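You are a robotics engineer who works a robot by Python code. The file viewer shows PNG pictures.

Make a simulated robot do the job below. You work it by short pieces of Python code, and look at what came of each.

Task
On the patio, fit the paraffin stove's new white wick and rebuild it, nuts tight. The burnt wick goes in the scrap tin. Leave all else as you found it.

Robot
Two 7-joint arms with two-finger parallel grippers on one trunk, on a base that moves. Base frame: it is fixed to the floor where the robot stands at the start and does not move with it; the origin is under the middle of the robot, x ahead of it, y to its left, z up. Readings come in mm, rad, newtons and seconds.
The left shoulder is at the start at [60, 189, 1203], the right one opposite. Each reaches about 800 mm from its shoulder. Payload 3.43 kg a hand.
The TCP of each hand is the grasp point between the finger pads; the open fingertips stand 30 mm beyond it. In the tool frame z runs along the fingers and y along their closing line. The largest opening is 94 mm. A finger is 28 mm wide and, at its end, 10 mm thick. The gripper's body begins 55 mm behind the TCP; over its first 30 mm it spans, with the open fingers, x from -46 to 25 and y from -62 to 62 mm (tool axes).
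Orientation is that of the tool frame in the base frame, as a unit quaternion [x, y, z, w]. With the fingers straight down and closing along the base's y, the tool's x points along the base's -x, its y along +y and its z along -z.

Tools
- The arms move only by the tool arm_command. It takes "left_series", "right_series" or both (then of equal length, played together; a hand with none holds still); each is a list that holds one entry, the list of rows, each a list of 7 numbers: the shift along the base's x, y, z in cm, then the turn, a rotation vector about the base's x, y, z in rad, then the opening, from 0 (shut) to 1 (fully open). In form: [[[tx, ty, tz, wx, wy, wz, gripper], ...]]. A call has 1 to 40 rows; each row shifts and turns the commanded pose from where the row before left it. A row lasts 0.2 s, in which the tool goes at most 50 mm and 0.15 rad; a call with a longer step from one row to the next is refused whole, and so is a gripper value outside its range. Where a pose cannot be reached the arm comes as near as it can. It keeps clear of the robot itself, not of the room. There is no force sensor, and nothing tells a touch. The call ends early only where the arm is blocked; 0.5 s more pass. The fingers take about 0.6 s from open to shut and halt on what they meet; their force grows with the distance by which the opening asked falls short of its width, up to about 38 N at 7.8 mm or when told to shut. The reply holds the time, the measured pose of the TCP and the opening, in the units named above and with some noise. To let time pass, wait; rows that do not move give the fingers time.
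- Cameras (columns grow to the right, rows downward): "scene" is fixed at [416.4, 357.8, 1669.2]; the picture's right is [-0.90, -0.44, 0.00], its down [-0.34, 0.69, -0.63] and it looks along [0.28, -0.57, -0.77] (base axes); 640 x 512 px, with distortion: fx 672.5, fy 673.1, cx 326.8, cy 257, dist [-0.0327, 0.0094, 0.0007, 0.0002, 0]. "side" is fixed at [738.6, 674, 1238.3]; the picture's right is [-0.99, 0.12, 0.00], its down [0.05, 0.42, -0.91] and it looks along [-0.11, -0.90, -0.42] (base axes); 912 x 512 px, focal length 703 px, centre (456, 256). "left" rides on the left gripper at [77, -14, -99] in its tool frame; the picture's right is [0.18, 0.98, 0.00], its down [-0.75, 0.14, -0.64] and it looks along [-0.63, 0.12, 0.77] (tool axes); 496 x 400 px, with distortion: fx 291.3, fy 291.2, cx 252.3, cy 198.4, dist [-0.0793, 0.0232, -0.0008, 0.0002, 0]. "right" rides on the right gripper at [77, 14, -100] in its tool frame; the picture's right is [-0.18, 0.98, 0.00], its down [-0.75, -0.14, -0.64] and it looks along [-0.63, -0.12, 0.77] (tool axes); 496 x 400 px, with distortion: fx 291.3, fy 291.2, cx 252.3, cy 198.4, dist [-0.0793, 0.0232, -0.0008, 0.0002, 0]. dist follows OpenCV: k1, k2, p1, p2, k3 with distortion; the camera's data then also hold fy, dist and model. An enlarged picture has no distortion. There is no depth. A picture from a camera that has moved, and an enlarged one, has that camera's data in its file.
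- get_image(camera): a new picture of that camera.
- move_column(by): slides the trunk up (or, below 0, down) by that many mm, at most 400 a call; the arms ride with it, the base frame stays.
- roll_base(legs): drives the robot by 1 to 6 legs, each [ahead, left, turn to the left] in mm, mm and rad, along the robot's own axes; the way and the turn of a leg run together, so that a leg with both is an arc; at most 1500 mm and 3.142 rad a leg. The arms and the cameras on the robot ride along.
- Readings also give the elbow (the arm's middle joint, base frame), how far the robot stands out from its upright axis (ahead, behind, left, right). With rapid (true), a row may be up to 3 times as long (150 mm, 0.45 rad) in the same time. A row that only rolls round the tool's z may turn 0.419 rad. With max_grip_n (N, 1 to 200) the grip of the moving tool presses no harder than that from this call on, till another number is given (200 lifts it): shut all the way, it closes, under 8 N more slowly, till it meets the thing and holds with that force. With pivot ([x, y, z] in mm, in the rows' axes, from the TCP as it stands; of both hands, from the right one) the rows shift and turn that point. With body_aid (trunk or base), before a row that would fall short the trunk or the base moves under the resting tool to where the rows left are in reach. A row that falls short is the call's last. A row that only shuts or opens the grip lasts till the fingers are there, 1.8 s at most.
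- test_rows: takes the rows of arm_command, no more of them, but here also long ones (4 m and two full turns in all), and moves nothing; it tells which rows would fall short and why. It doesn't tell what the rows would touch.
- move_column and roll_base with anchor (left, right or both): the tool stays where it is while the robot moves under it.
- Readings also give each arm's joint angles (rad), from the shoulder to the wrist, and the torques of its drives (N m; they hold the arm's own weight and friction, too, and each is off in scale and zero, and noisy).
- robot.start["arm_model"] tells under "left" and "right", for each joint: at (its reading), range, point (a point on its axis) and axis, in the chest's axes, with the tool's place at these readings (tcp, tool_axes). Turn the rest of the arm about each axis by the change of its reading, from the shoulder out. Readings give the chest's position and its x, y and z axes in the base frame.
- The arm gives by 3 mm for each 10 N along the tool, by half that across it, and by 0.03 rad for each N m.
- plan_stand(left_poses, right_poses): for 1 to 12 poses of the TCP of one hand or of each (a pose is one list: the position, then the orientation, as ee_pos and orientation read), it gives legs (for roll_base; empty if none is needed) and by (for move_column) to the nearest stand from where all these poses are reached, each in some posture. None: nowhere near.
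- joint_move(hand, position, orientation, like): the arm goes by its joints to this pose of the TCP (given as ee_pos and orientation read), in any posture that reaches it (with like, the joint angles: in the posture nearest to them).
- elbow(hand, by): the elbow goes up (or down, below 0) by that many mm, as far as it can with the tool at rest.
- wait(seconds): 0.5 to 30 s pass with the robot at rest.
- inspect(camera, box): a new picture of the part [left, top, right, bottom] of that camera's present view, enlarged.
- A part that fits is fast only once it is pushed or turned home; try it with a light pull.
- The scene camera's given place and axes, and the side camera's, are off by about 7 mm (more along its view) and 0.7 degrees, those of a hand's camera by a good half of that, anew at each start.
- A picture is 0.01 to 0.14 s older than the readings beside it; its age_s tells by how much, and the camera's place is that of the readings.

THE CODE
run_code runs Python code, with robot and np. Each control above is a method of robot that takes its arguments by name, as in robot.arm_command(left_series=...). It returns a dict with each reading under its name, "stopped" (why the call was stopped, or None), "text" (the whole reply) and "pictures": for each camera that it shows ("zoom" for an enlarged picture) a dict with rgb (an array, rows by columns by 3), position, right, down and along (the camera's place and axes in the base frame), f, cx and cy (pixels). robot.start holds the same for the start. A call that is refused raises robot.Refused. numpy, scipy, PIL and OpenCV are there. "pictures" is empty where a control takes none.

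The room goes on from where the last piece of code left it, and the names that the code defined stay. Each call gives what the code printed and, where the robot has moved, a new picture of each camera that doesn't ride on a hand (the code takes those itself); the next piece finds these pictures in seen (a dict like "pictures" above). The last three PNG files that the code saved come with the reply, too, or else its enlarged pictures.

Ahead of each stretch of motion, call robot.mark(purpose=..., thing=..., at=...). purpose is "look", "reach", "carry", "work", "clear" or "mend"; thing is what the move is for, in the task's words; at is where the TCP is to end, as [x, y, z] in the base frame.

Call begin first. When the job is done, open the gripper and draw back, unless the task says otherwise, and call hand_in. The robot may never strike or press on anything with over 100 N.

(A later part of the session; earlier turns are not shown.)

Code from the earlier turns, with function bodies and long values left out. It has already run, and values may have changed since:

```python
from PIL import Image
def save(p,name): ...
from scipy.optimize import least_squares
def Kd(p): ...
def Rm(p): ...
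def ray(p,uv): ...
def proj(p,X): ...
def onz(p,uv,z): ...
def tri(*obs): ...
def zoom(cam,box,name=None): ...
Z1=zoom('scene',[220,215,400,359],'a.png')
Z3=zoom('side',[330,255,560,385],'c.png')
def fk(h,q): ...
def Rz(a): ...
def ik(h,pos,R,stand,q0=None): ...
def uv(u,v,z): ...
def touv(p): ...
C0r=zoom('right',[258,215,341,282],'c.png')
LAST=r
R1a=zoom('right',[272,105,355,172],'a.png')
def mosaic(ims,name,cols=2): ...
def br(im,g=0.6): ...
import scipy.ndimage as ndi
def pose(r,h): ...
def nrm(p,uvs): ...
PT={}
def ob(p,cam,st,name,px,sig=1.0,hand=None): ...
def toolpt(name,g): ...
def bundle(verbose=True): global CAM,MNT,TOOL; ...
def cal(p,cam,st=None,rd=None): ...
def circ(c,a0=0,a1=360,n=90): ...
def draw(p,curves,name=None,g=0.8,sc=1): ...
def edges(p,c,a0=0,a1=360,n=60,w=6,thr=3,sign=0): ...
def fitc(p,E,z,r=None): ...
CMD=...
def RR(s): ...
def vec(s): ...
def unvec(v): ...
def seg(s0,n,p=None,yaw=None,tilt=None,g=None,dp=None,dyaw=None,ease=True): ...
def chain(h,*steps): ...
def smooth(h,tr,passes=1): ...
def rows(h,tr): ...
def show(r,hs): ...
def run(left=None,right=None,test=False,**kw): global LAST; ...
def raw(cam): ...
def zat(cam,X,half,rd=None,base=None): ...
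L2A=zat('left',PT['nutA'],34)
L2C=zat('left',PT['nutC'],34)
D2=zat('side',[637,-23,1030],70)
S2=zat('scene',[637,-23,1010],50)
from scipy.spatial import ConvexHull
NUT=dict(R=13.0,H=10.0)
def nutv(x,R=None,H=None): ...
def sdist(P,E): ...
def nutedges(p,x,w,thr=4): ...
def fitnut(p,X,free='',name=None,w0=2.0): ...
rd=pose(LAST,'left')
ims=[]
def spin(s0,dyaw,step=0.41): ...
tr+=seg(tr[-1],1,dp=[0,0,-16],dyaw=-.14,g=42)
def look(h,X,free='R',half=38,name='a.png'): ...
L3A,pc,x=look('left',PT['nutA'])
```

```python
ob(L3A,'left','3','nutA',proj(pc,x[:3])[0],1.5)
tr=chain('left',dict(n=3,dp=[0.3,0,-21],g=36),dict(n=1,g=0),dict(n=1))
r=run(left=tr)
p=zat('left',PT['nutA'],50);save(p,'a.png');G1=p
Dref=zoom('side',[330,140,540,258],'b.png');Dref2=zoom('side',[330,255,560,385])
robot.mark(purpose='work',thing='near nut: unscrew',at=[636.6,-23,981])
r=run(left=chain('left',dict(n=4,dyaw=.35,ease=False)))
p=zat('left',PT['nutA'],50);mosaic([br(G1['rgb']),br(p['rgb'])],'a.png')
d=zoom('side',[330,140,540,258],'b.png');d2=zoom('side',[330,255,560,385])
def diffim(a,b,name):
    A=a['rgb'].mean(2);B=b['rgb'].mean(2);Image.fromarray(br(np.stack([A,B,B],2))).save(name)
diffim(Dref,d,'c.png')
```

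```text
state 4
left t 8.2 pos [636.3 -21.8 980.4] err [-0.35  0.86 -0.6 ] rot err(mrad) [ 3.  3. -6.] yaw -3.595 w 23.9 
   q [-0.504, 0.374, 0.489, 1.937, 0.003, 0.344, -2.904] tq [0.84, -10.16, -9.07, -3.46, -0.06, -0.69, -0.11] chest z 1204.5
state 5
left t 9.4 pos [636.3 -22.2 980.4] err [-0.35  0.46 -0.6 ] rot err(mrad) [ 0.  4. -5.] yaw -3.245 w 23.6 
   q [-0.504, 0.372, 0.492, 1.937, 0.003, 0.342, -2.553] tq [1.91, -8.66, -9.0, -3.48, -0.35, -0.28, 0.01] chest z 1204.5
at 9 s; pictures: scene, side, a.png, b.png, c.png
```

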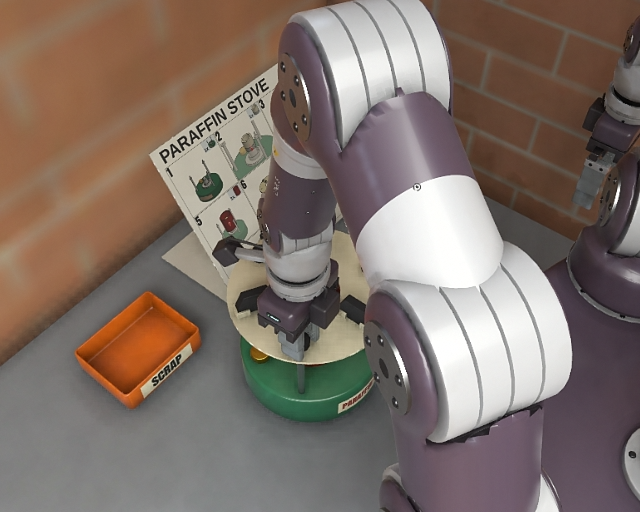

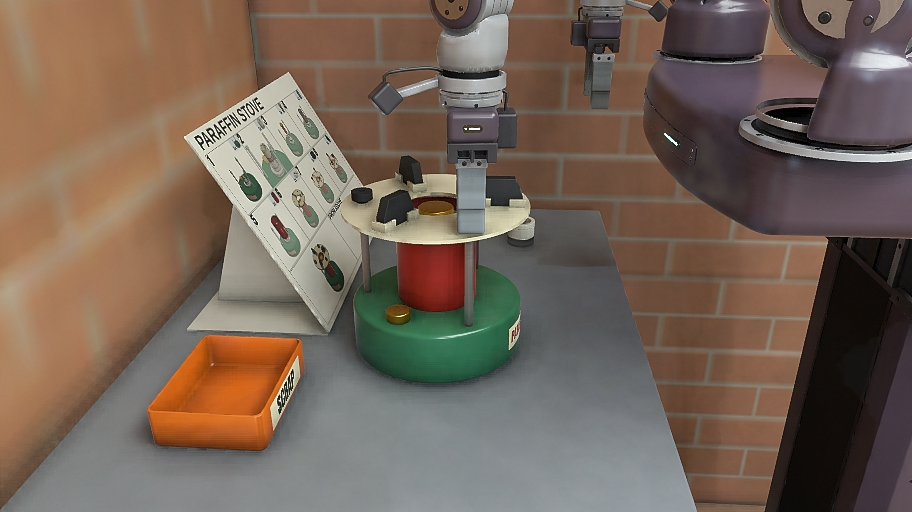

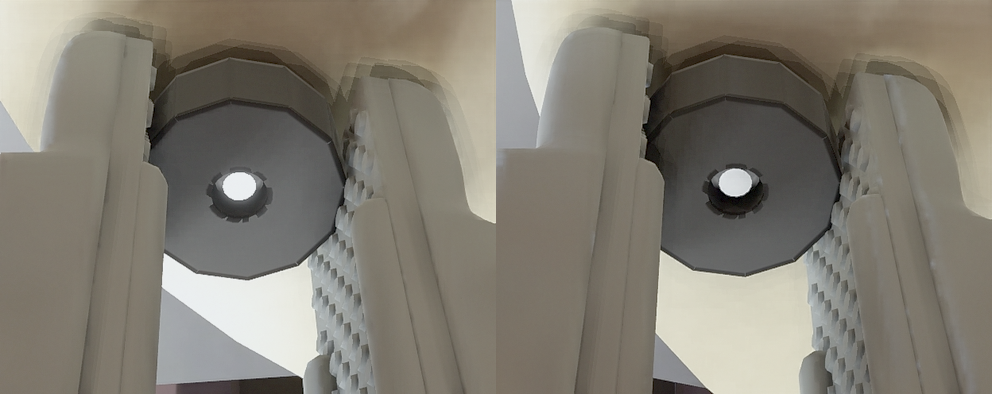

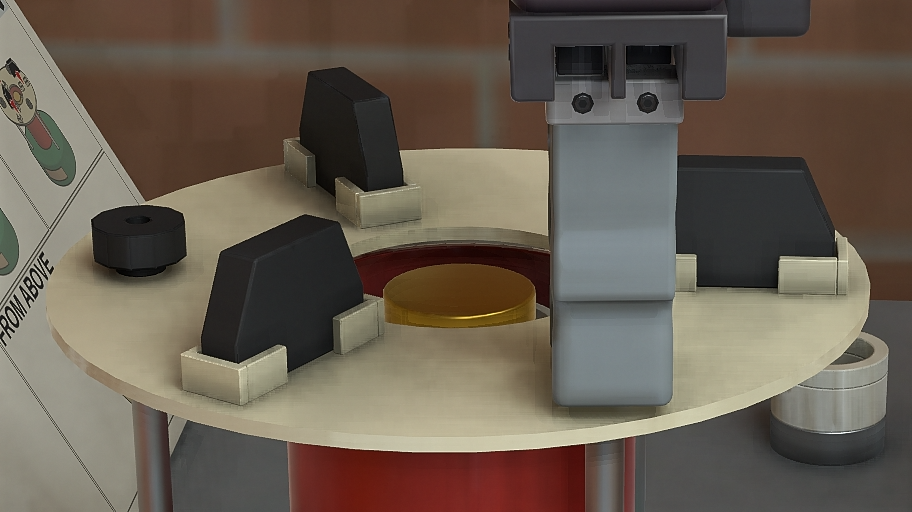

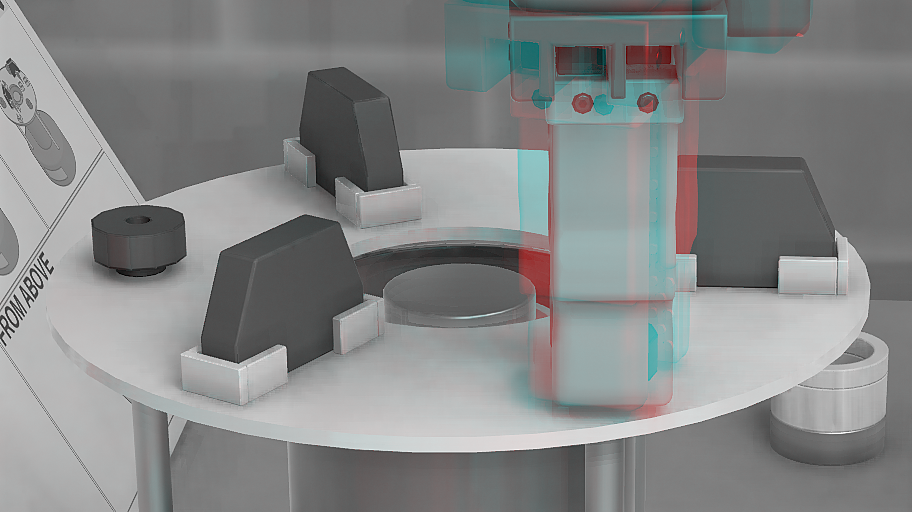

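```python
tr=seg(CMD['left'],1,dp=[0,0,.8],dyaw=.14);tr+=spin(tr[-1],2.65)
r=run(left=tr)
G2=zat('left',PT['nutA'],50);mosaic([br(G1['rgb']),br(G2['rgb'])],'a.png')
d=zoom('side',[330,140,540,258],'b.png');diffim(Dref,d,'c.png')
```

```text
state 6
left t 11.4 pos [637.9 -23.9 980.9] err [ 1.25 -1.24 -0.9 ] rot err(mrad) [-3. -3. -1.] yaw -0.455 w 23.3 
   q [-0.503, 0.361, 0.508, 1.929, 0.002, 0.34, 0.239] tq [1.25, -8.84, -8.35, -3.14, -0.21, 0.29, -0.04] chest z 1204.5
at 11 s; pictures: scene, side, a.png, b.png, c.png
```

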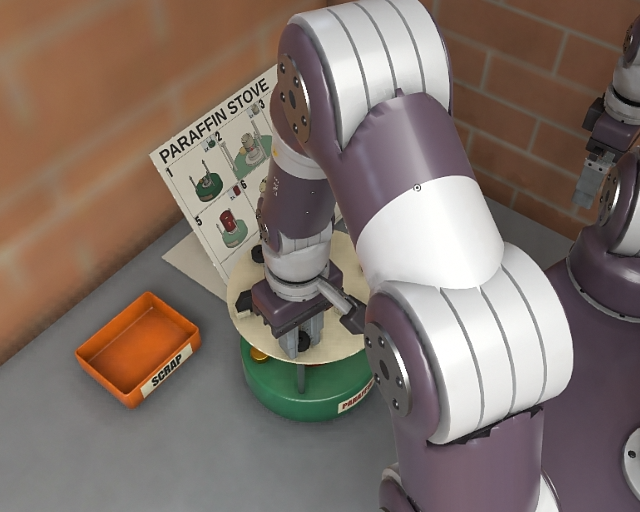

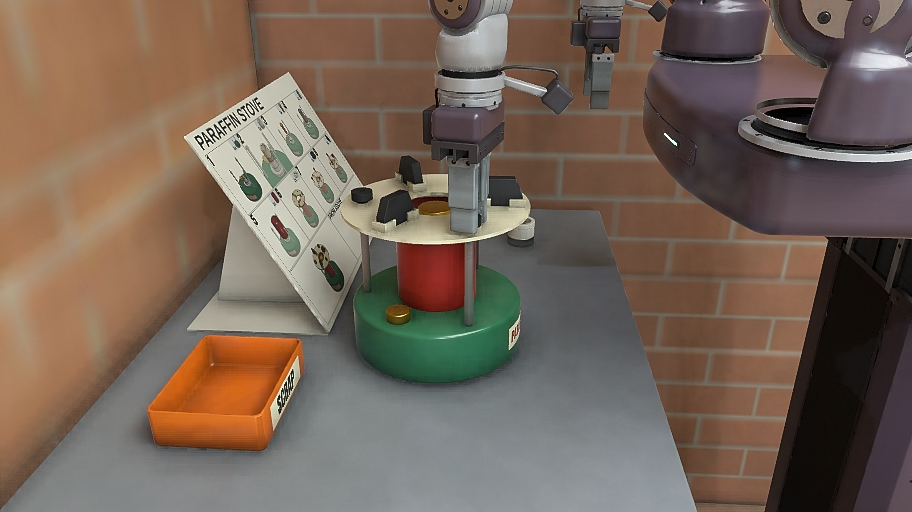

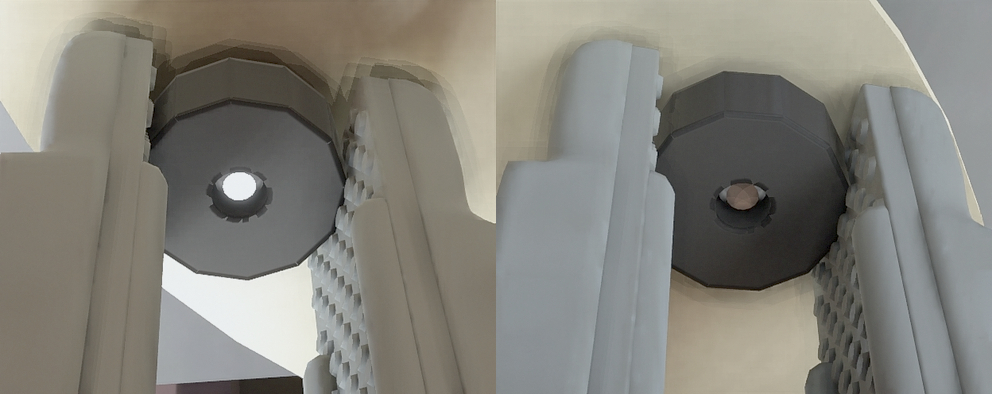

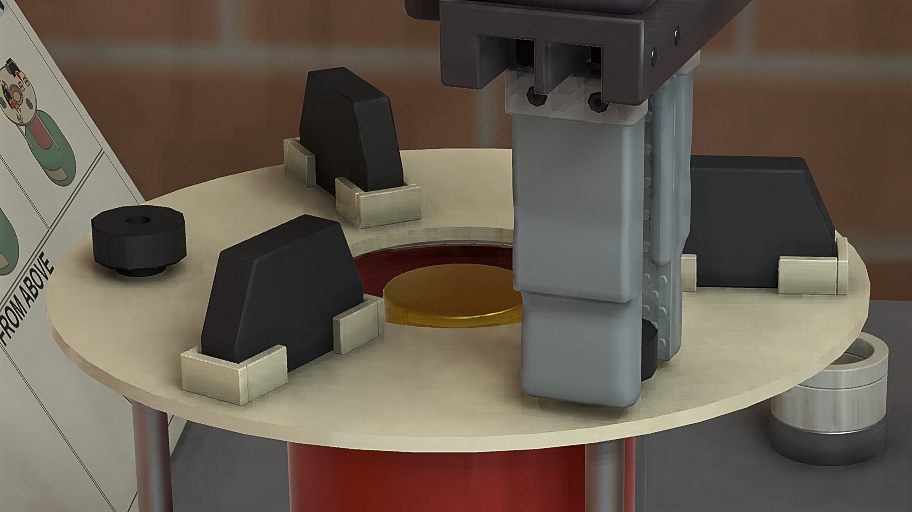

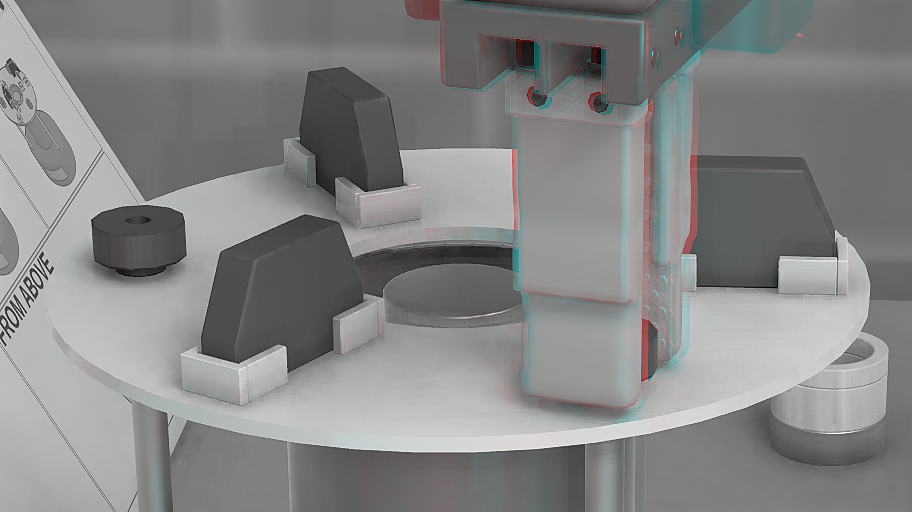

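```python
print(G1['cx'],G1['cy'],G2['cx'],G2['cy'],G1['f'],G2['f'])
BOXG=[218,140,301,207]
G2b=zoom('left',BOXG)
tr=seg(CMD['left'],1,dp=[0,0,1.7],dyaw=.14);tr+=spin(tr[-1],2.165-tr[-1]['yaw'])
r=run(left=tr)
G3b=zoom('left',BOXG);mosaic([br(G2b['rgb'],.5),br(G3b['rgb'],.5)],'a.png')
d=zoom('side',[420,170,525,229]);Image.fromarray(br(d['rgb'])).save('b.png')
```

```text
213.3 325.1 221.4 333.0 1138.3 1137.3
state 7
left t 13.4 pos [636.8 -22.7 981. ] err [ 0.15 -0.04 -2.5 ] rot err(mrad) [ 0.  0. -4.] yaw 2.165 w 23.3 
   q [-0.504, 0.347, 0.527, 1.918, 0.002, 0.349, 2.859] tq [0.61, -10.67, -9.5, -3.05, -0.06, -0.15, -0.17] chest z 1204.5
at 13 s; pictures: scene, side, a.png, b.png
```

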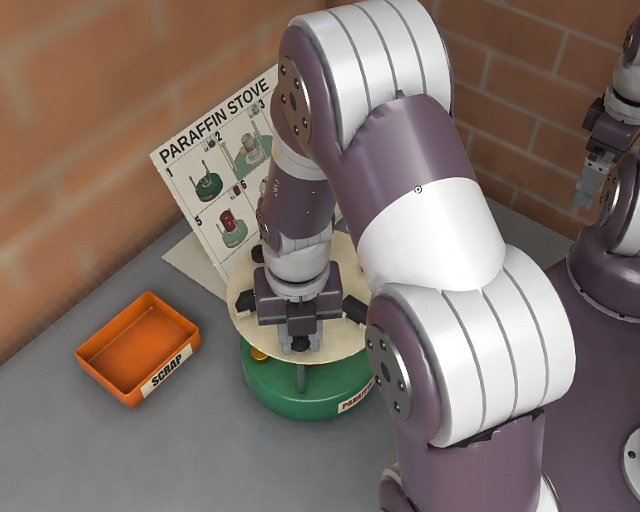

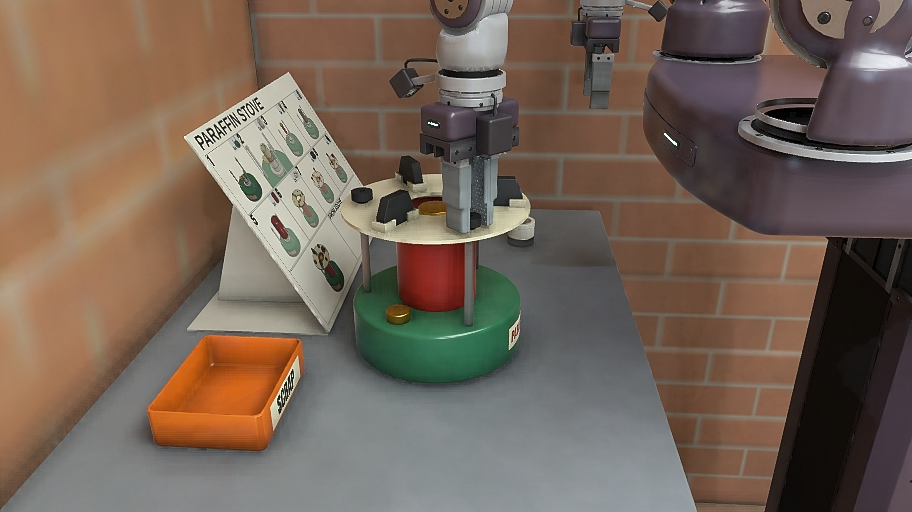

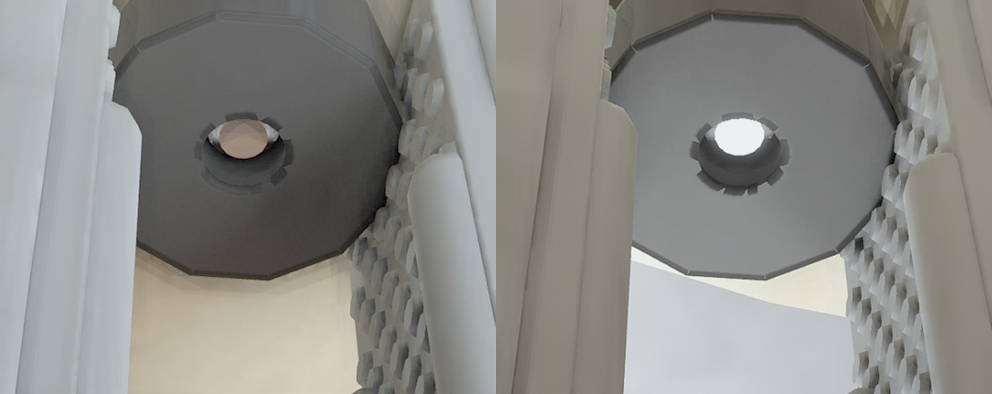

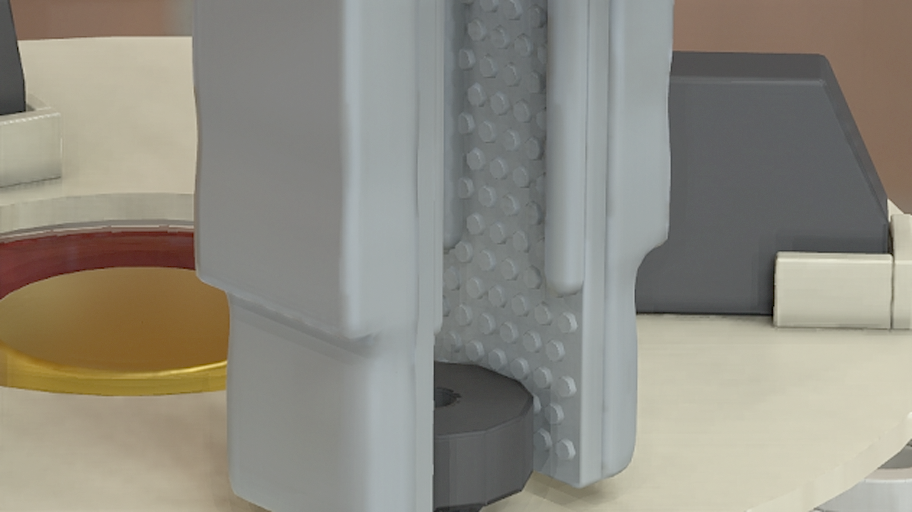

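```python
def stroke(h,y0,y1,zg,zl,gopen=35):
    s=CMD[h];p=s['p'].copy()
    tr=seg(s,1,g=gopen);tr+=spin(tr[-1],y0-s['yaw']-np.sign(y0-s['yaw'])*.06,.415)
    tr+=seg(tr[-1],1,p=[p[0],p[1],zg],yaw=y0);tr+=seg(tr[-1],1,g=0)
    d=np.sign(y1-y0)
    tr+=seg(tr[-1],1,p=[p[0],p[1],(zg+zl)/2],dyaw=d*.1);tr+=spin(tr[-1],y1-y0-d*.2,.415);tr+=seg(tr[-1],1,p=[p[0],p[1],zl],yaw=y1)
    return tr
tr=stroke('left',-3.595,2.165,982,984.7);print(len(tr))
r=run(left=tr)
G4b=zoom('left',BOXG);mosaic([br(G3b['rgb'],.5),br(G4b['rgb'],.5)],'a.png')
d=zoom('side',[420,185,525,244]);Image.fromarray(br(d['rgb'])).save('b.png')
d=zoom('side',[330,140,540,258]);diffim(Dref,d,'c.png')
```

```text
33
state 8
left t 21.2 pos [636.8 -21.2 982.8] err [ 0.15  1.46 -1.9 ] rot err(mrad) [ 4. -0. -2.] yaw 2.165 w 24.4 
   q [-0.504, 0.337, 0.553, 1.899, -0.003, 0.354, 2.864] tq [0.86, -10.23, -9.31, -3.5, -0.15, -0.05, -0.06] chest z 1205.9
at 21 s; pictures: scene, side, a.png, b.png, c.png
```

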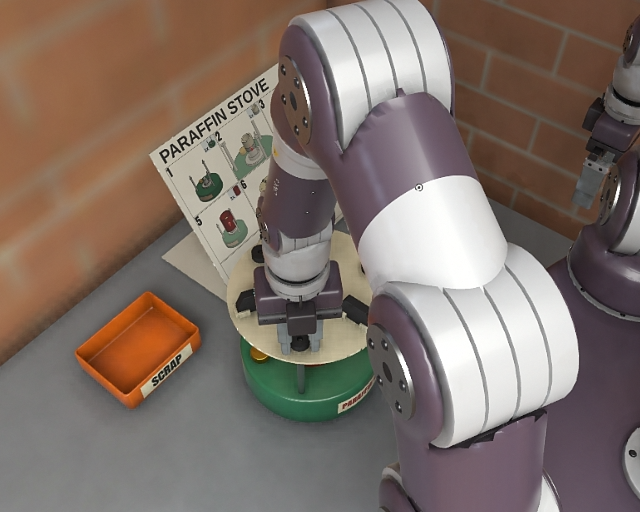

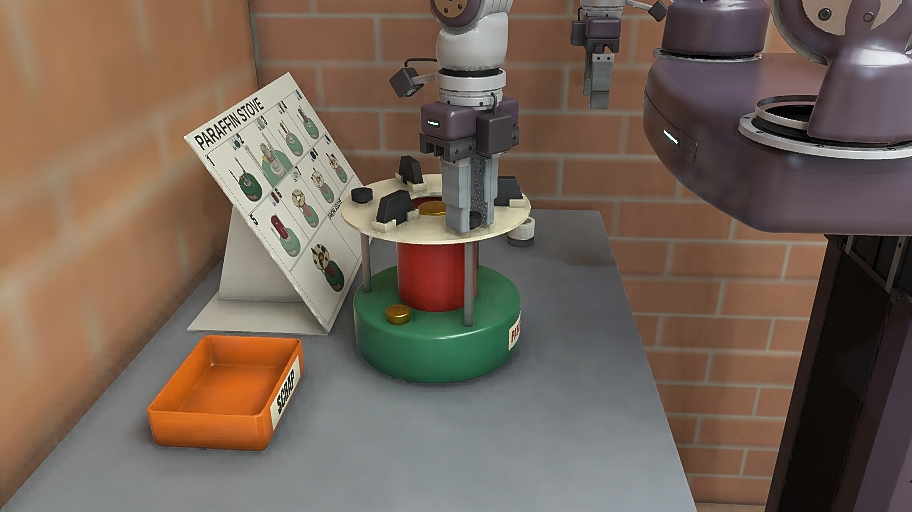

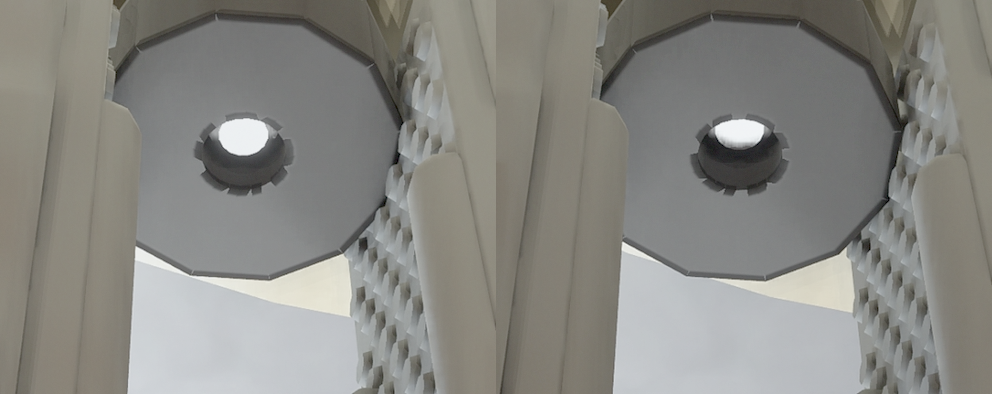

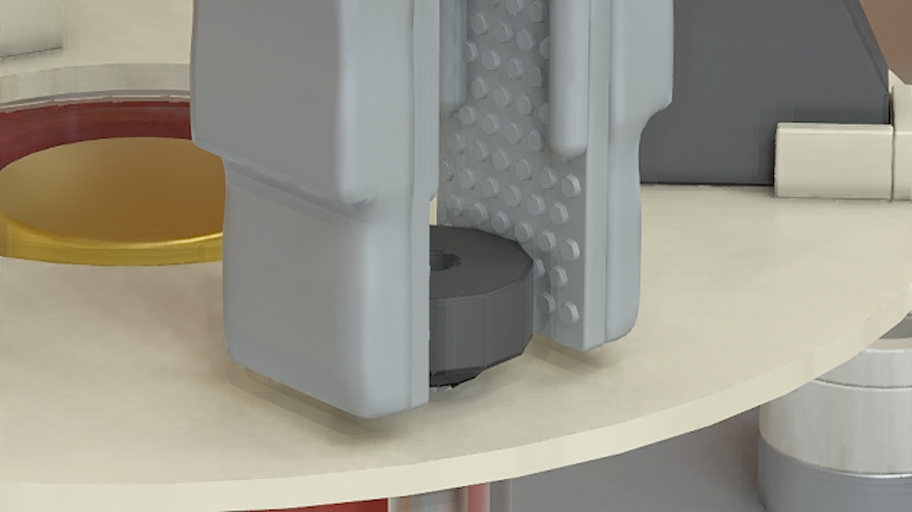

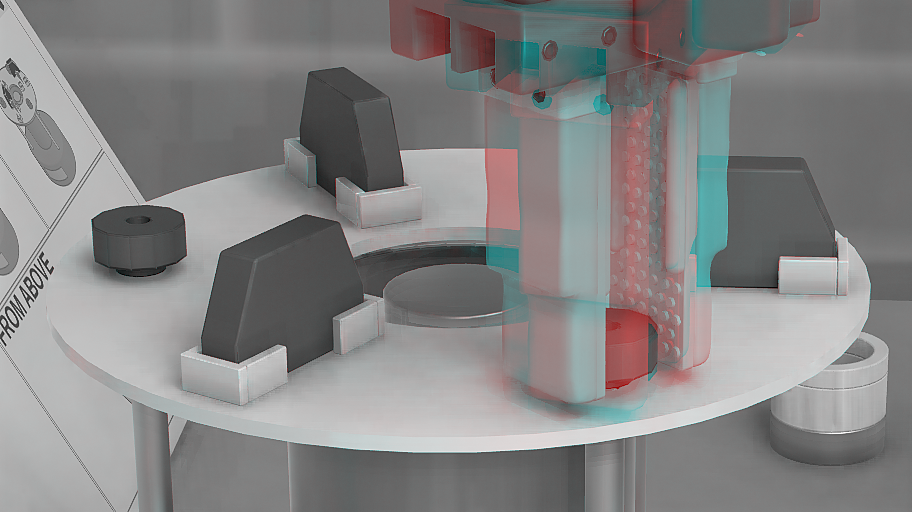

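```python
def stroke(h,y0,y1,zg,zm,zl,gopen=35,xy=None,grip=0):
    s=CMD[h];p=s['p'].copy()
    if xy is not None: p[:2]=xy
    tr=seg(s,1,g=gopen);tr+=spin(tr[-1],y0-s['yaw']-np.sign(y0-s['yaw'])*.06,.415)
    tr+=seg(tr[-1],1,p=[p[0],p[1],zg],yaw=y0);tr+=seg(tr[-1],1,g=grip)
    d=np.sign(y1-y0)
    tr+=seg(tr[-1],1,p=[p[0],p[1],zm],dyaw=d*.1);tr+=spin(tr[-1],y1-y0-d*.2,.415);tr+=seg(tr[-1],1,p=[p[0],p[1],zl],yaw=y1)
    return tr
r=run(left=stroke('left',-3.595,2.165,983,983.7,986))
G5b=zoom('left',BOXG);mosaic([br(G4b['rgb'],.5),br(G5b['rgb'],.5)],'a.png')
d=zoom('side',[420,185,525,244]);Image.fromarray(br(d['rgb'])).save('b.png')
d=zoom('side',[330,140,540,258]);diffim(Dref,d,'c.png')
```

```text
state 9
left t 29.0 pos [637.2 -21.8 983. ] err [ 0.55  0.86 -3.  ] rot err(mrad) [-3. -5. -6.] yaw 2.165 w 24.6 
   q [-0.503, 0.311, 0.586, 1.885, 0.0, 0.356, 2.857] tq [0.58, -11.05, -10.03, -3.05, -0.22, -0.07, -0.01] chest z 1205.8
at 29 s; pictures: scene, side, a.png, b.png, c.png
```

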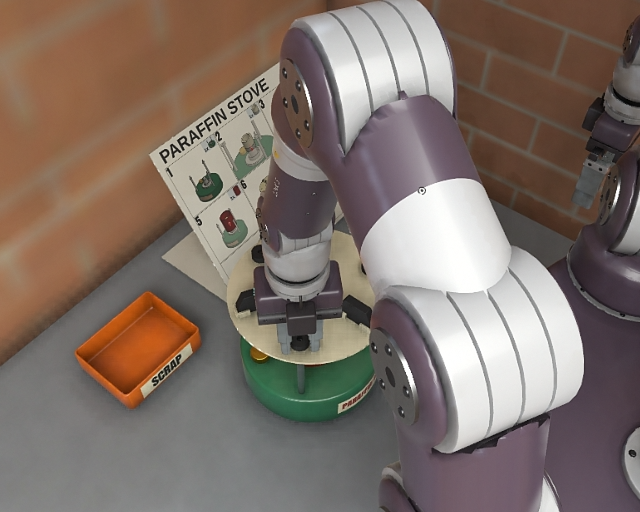

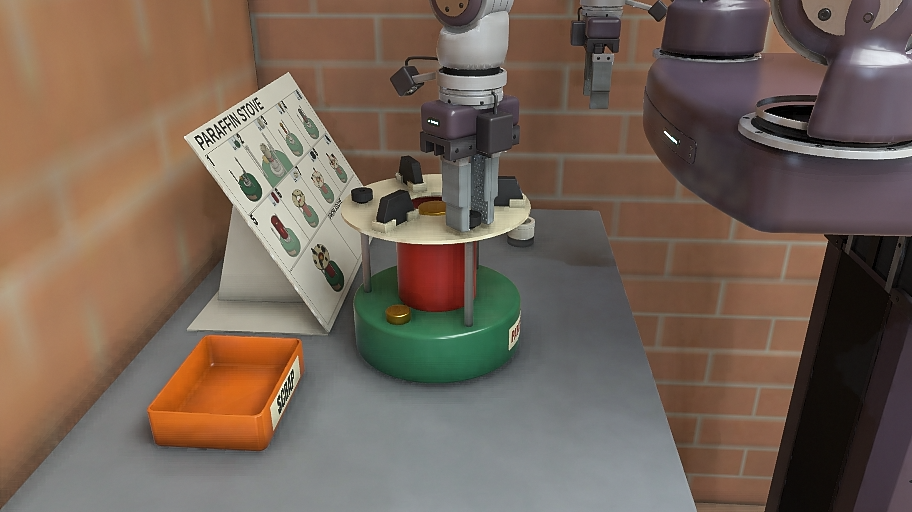

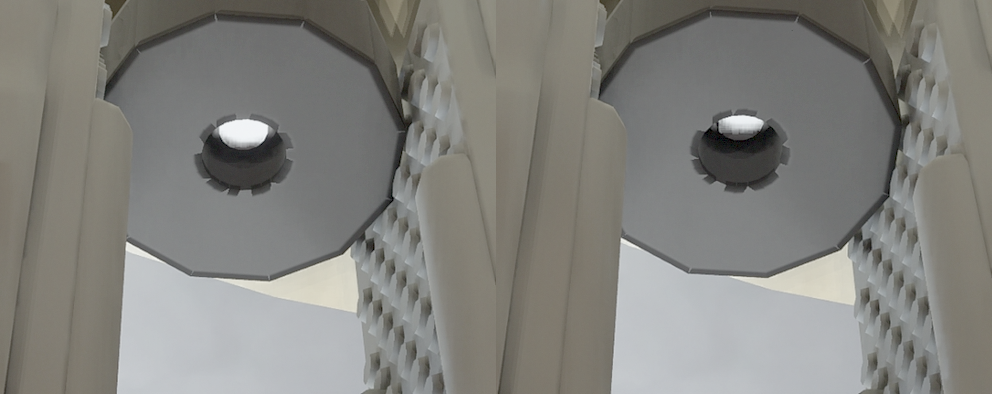

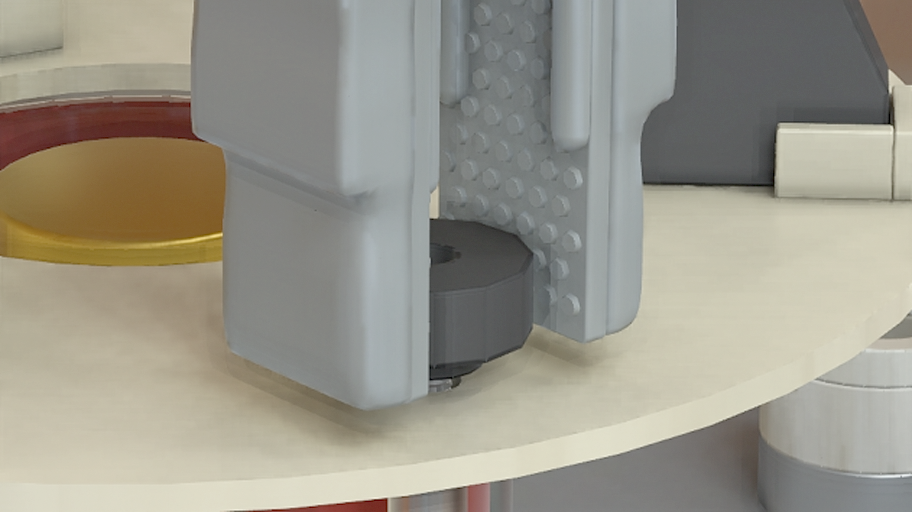

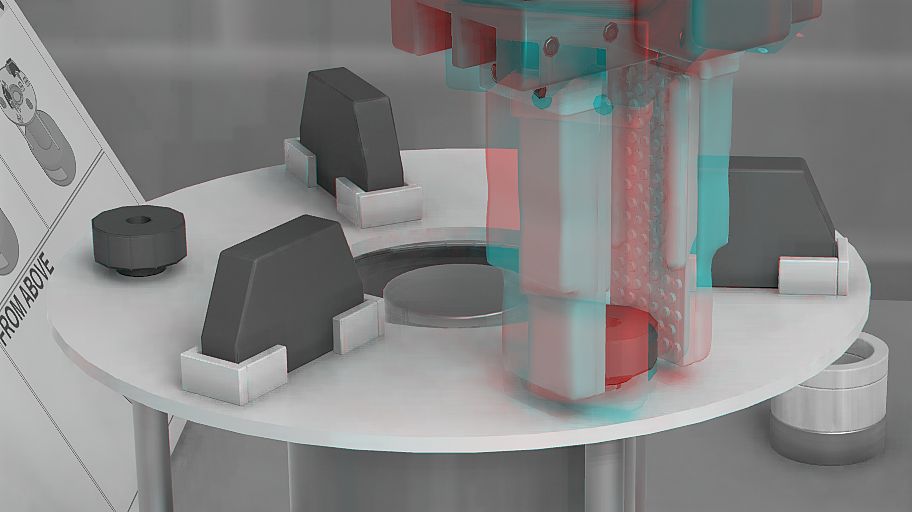

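```python
r=run(left=stroke('left',-3.595,2.165,983.9,984.6,987))
G6b=zoom('left',BOXG);mosaic([br(G5b['rgb'],.5),br(G6b['rgb'],.5)],'a.png')
d=zoom('side',[420,185,525,244]);Image.fromarray(br(d['rgb'])).save('b.png')
d=zoom('side',[330,140,540,258]);diffim(Dref,d,'c.png')
```

```text
state 10
left t 37.0 pos [635.6 -22.3 983.7] err [-1.05  0.36 -3.3 ] rot err(mrad) [ 5. -3. -9.] yaw 2.165 w 23.3 
   q [-0.504, 0.304, 0.6, 1.869, -0.007, 0.368, 2.864] tq [-0.16, -12.04, -11.56, -4.45, -0.12, -0.63, -0.05] chest z 1205.9
at 37 s; pictures: scene, side, a.png, b.png, c.png
```

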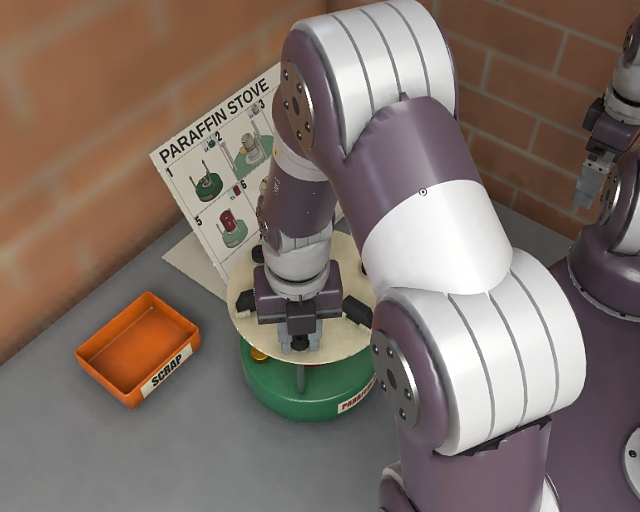

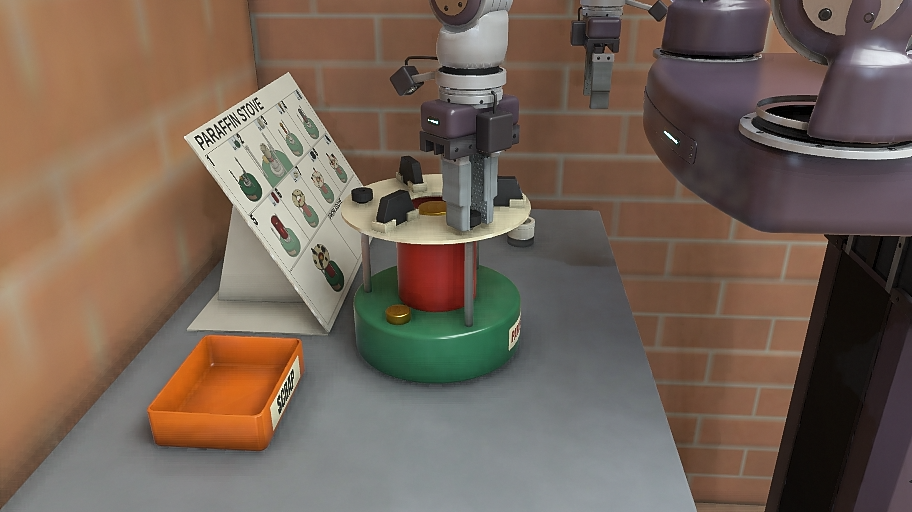

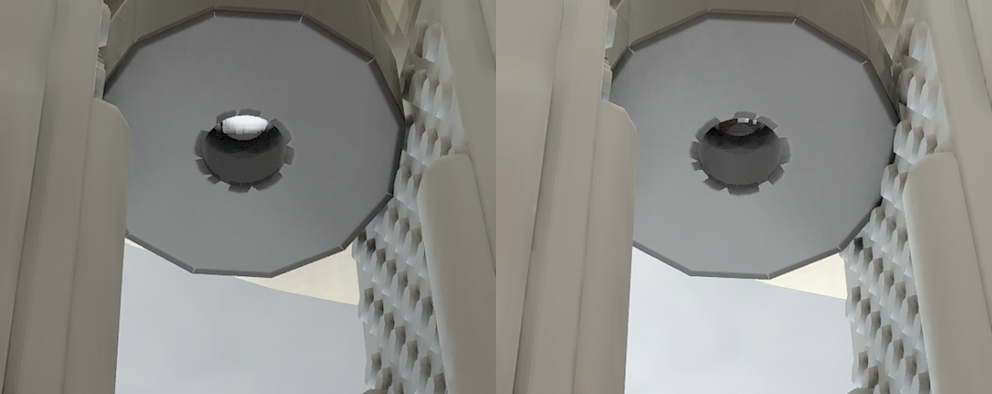

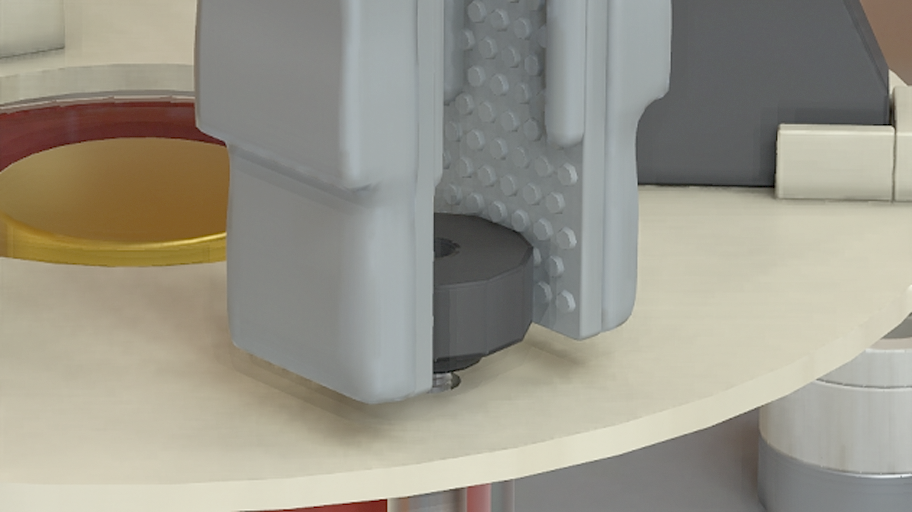

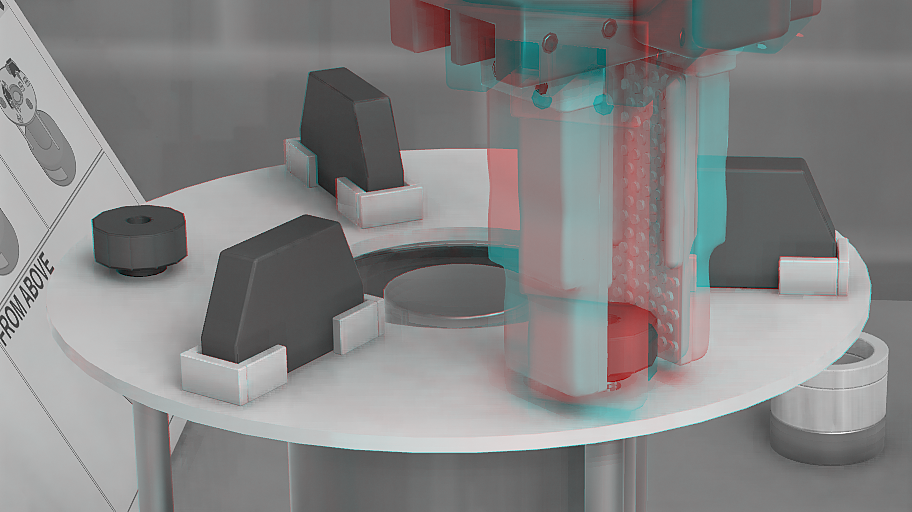

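```python
def nutcheck(prev):
    g=zoom('left',BOXG);mosaic([br(prev['rgb'],.5),br(g['rgb'],.5)],'a.png')
    d=zoom('side',[420,185,525,244]);Image.fromarray(br(d['rgb'])).save('b.png')
    d=zoom('side',[330,140,540,258]);diffim(Dref,d,'c.png');return g
r=run(left=stroke('left',-3.595,2.165,984.8,985.3,987.6))
G7b=nutcheck(G6b)
```

```text
state 11
left t 44.9 pos [637.1 -22.5 986. ] err [ 0.45  0.16 -1.6 ] rot err(mrad) [ -1.   3. -11.] yaw 2.165 w 24.7 
   q [-0.503, 0.291, 0.609, 1.861, 0.003, 0.382, 2.85] tq [0.8, -9.21, -8.82, -3.74, -0.1, -0.18, -0.04] chest z 1206.0
at 45 s; pictures: scene, side, a.png, b.png, c.png
```

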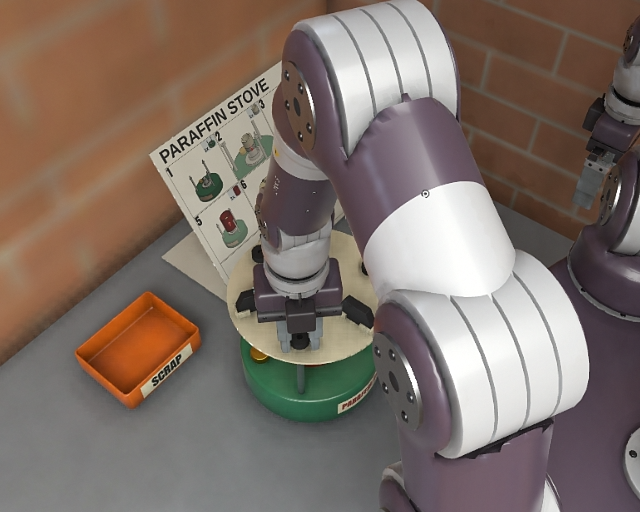

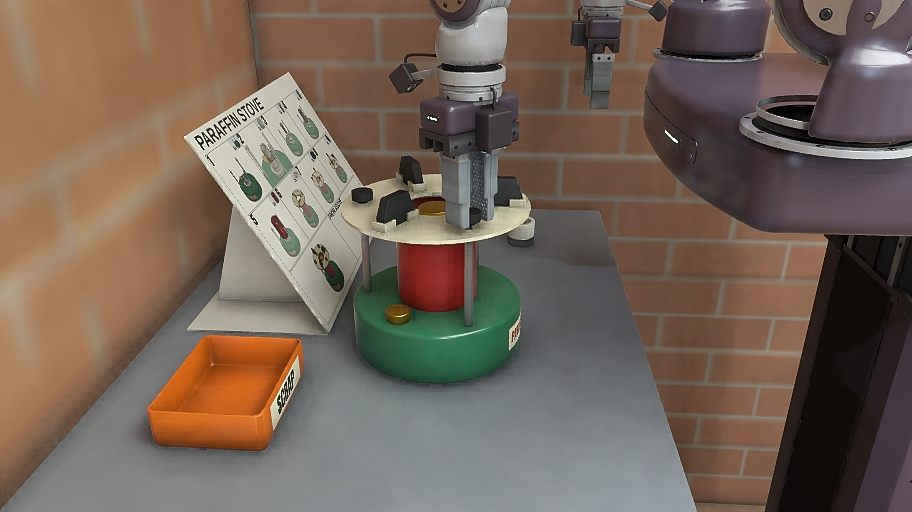

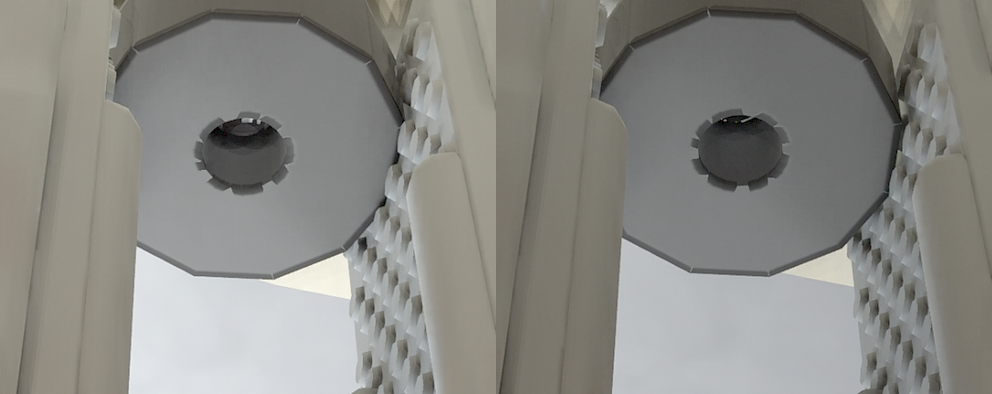

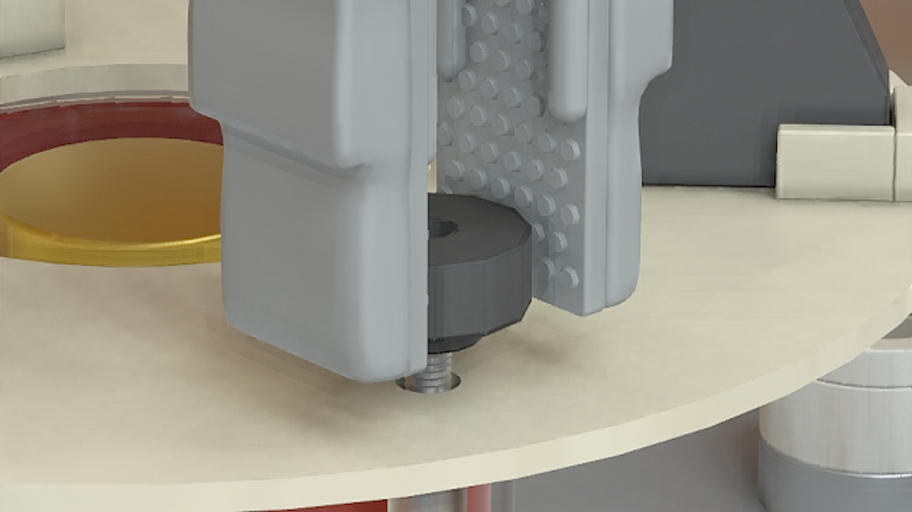

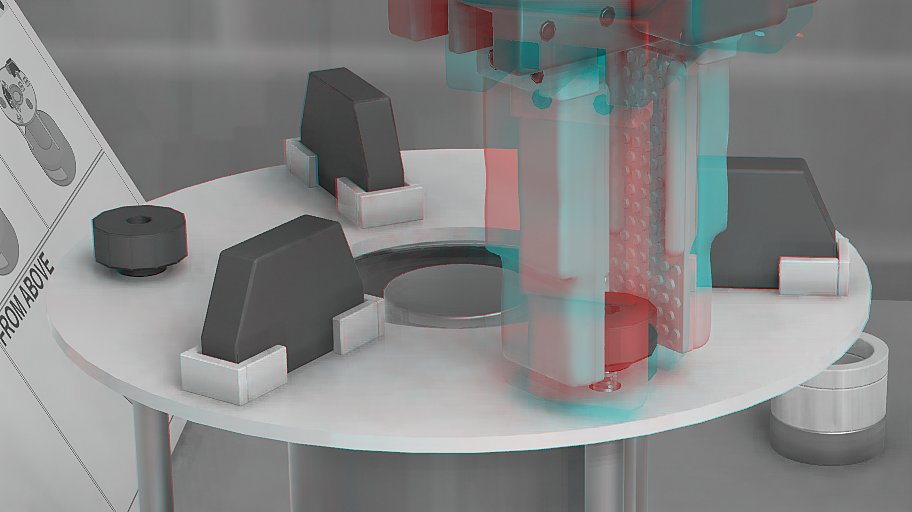

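```python
w=PT['wick']
Dw=zat('side',w-[0,0,20],43)
for p,cam,st in[(C0r,'right','0'),(R1a,'right','1'),(Dw,'side',None)]:
    pc=cal(p,cam,st);E=edges(pc,np.r_[w,20.5],w=10,sign=-1);print(cam,fitc(pc,E,w[2]) if len(E)>5 else None)
cs=[circ(np.r_[w,20.5],n=40),circ(np.r_[w[:2],760,20.5],n=40)]
draw(cal(Dw,'side'),cs,'a.png');mosaic([draw(cal(C0r,'right','0'),cs),draw(cal(R1a,'right','1'),cs)],'b.png')
draw(cal(Z3,'side'),[circ([665,-106.3,760,100]),circ([665,-106.3,828,100]),circ([665,-106.3,838,47.5])],'c.png');
```

```text
right (array([ 494.47, -405.23,  799.45,   22.55]), 0.17, 60)
right (array([ 493.87, -405.45,  799.45,   22.37]), 0.08, 60)
side (array([ 494.98, -406.58,  799.45,   23.82]), 0.09, 27)
at 45 s; pictures: a.png, b.png, c.png
```

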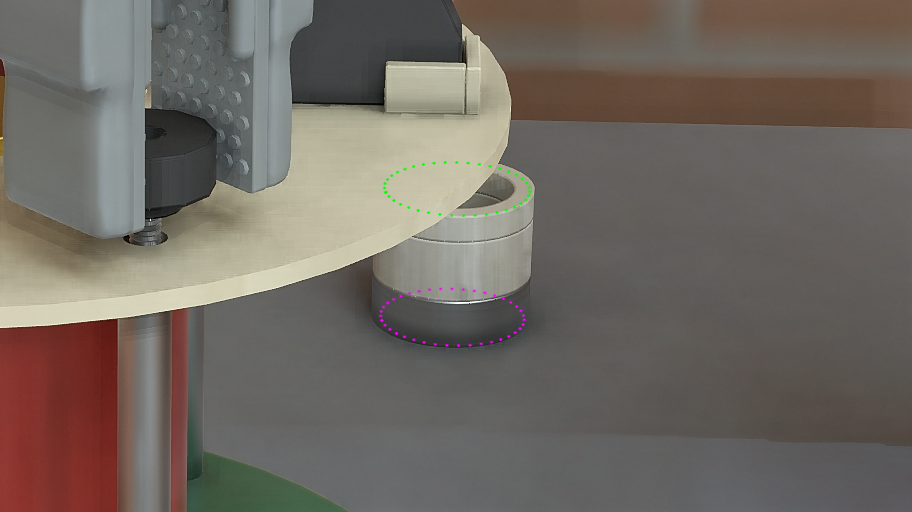

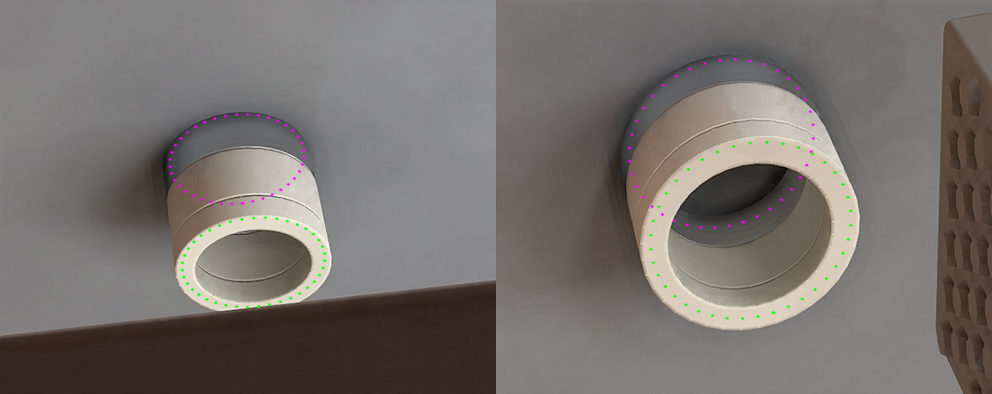

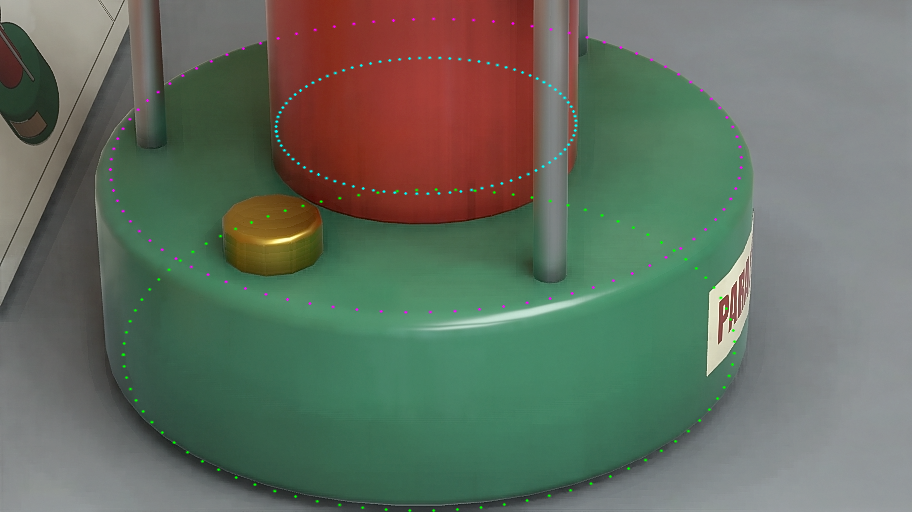

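```python
from scipy.interpolate import PchipInterpolator
def flow(h,wps,n=None,yaw=None,tilt=None,g=None,yspan=(0,1),gspan=(0,1),vmax=45,s0=None,cut=25):
    """a rounded path through the corner points wps, eased at both ends"""
    s=s0 or CMD[h];P=[s['p']]+[np.array(w,float) for w in wps];C=[P[0]]
    for i in range(1,len(P)-1):
        a,b,c=P[i-1],P[i],P[i+1];la,lc=np.linalg.norm(a-b),np.linalg.norm(c-b)
        k=cut[i-1] if hasattr(cut,'__len__') else cut
        A=b+(a-b)*min(k/la,.5);B=b+(c-b)*min(k/lc,.5)
        C+=[(1-t)**2*A+2*t*(1-t)*b+t*t*B for t in np.linspace(0,1,12)]
    C=np.array(C+[P[-1]]);L=np.r_[0,np.cumsum(np.linalg.norm(np.diff(C,axis=0),axis=1)+1e-9)]
    y1=s['yaw'] if yaw is None else yaw;t1=s['tilt'] if tilt is None else np.array(tilt,float);g1=s['g'] if g is None else g
    rot=np.hypot(y1-s['yaw'],np.linalg.norm(t1-s['tilt']))
    n=n or 3
    while True:
        w=np.minimum(np.minimum(np.arange(n)+.6,(np.arange(n)[::-1]+.5)*.8)/2.6,1);f=np.cumsum(w)/w.sum()
        if w.max()/w.sum()*L[-1]<=vmax and rot/((yspan[1]-yspan[0])*n)<=.143: break
        n+=1
    out=[]
    for k in range(n):
        p=np.array([np.interp(f[k]*L[-1],L,C[:,j]) for j in range(3)]);t=(k+1)/n
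        a=np.clip((t-yspan[0])/(yspan[1]-yspan[0]),0,1);b=np.clip((t-gspan[0])/(gspan[1]-gspan[0]),0,1)
        out.append(dict(p=p,yaw=s['yaw']+a*(y1-s['yaw']),tilt=s['tilt']+a*(t1-s['tilt']),g=s['g']+b*(g1-s['g'])))
    return out
SP={'A':uv(600,245,0),'C':uv(650,245,0),'B':uv(700,245,0)}
def at(p,z): return np.array([p[0],p[1],z],float)
tr=seg(CMD['left'],2,dp=[0,0,12],dyaw=-.1)
tr+=flow('left',[at(tr[-1]['p'],1012),at(SP['A'],1005),at(SP['A'],794.5)],yaw=-.453,yspan=(0,.9),s0=tr[-1],cut=[10,70])
print(len(tr));run(left=tr,test=True)
robot.mark(purpose='carry',thing='near nut',at=list(tr[-1]['p']))
r=run(left=tr)
d=zat('side',at(SP['A'],775),40);Image.fromarray(br(d['rgb'])).save('b.png');save(raw('left'),'a.png')
```

```text
22
every row is in reach
state 12
left t 49.6 pos [635.9 127.3 794.7] err [0.17 1.3  0.2 ] rot err(mrad) [ 2. -0. -9.] yaw -0.453 w 24.7 
   q [-0.042, 0.785, 0.845, 1.695, 0.009, -0.183, -0.234] tq [0.32, -10.41, -6.51, -0.36, -0.23, -0.26, 0.0] chest z 1204.3
at 50 s; pictures: scene, side, b.png, a.png
```

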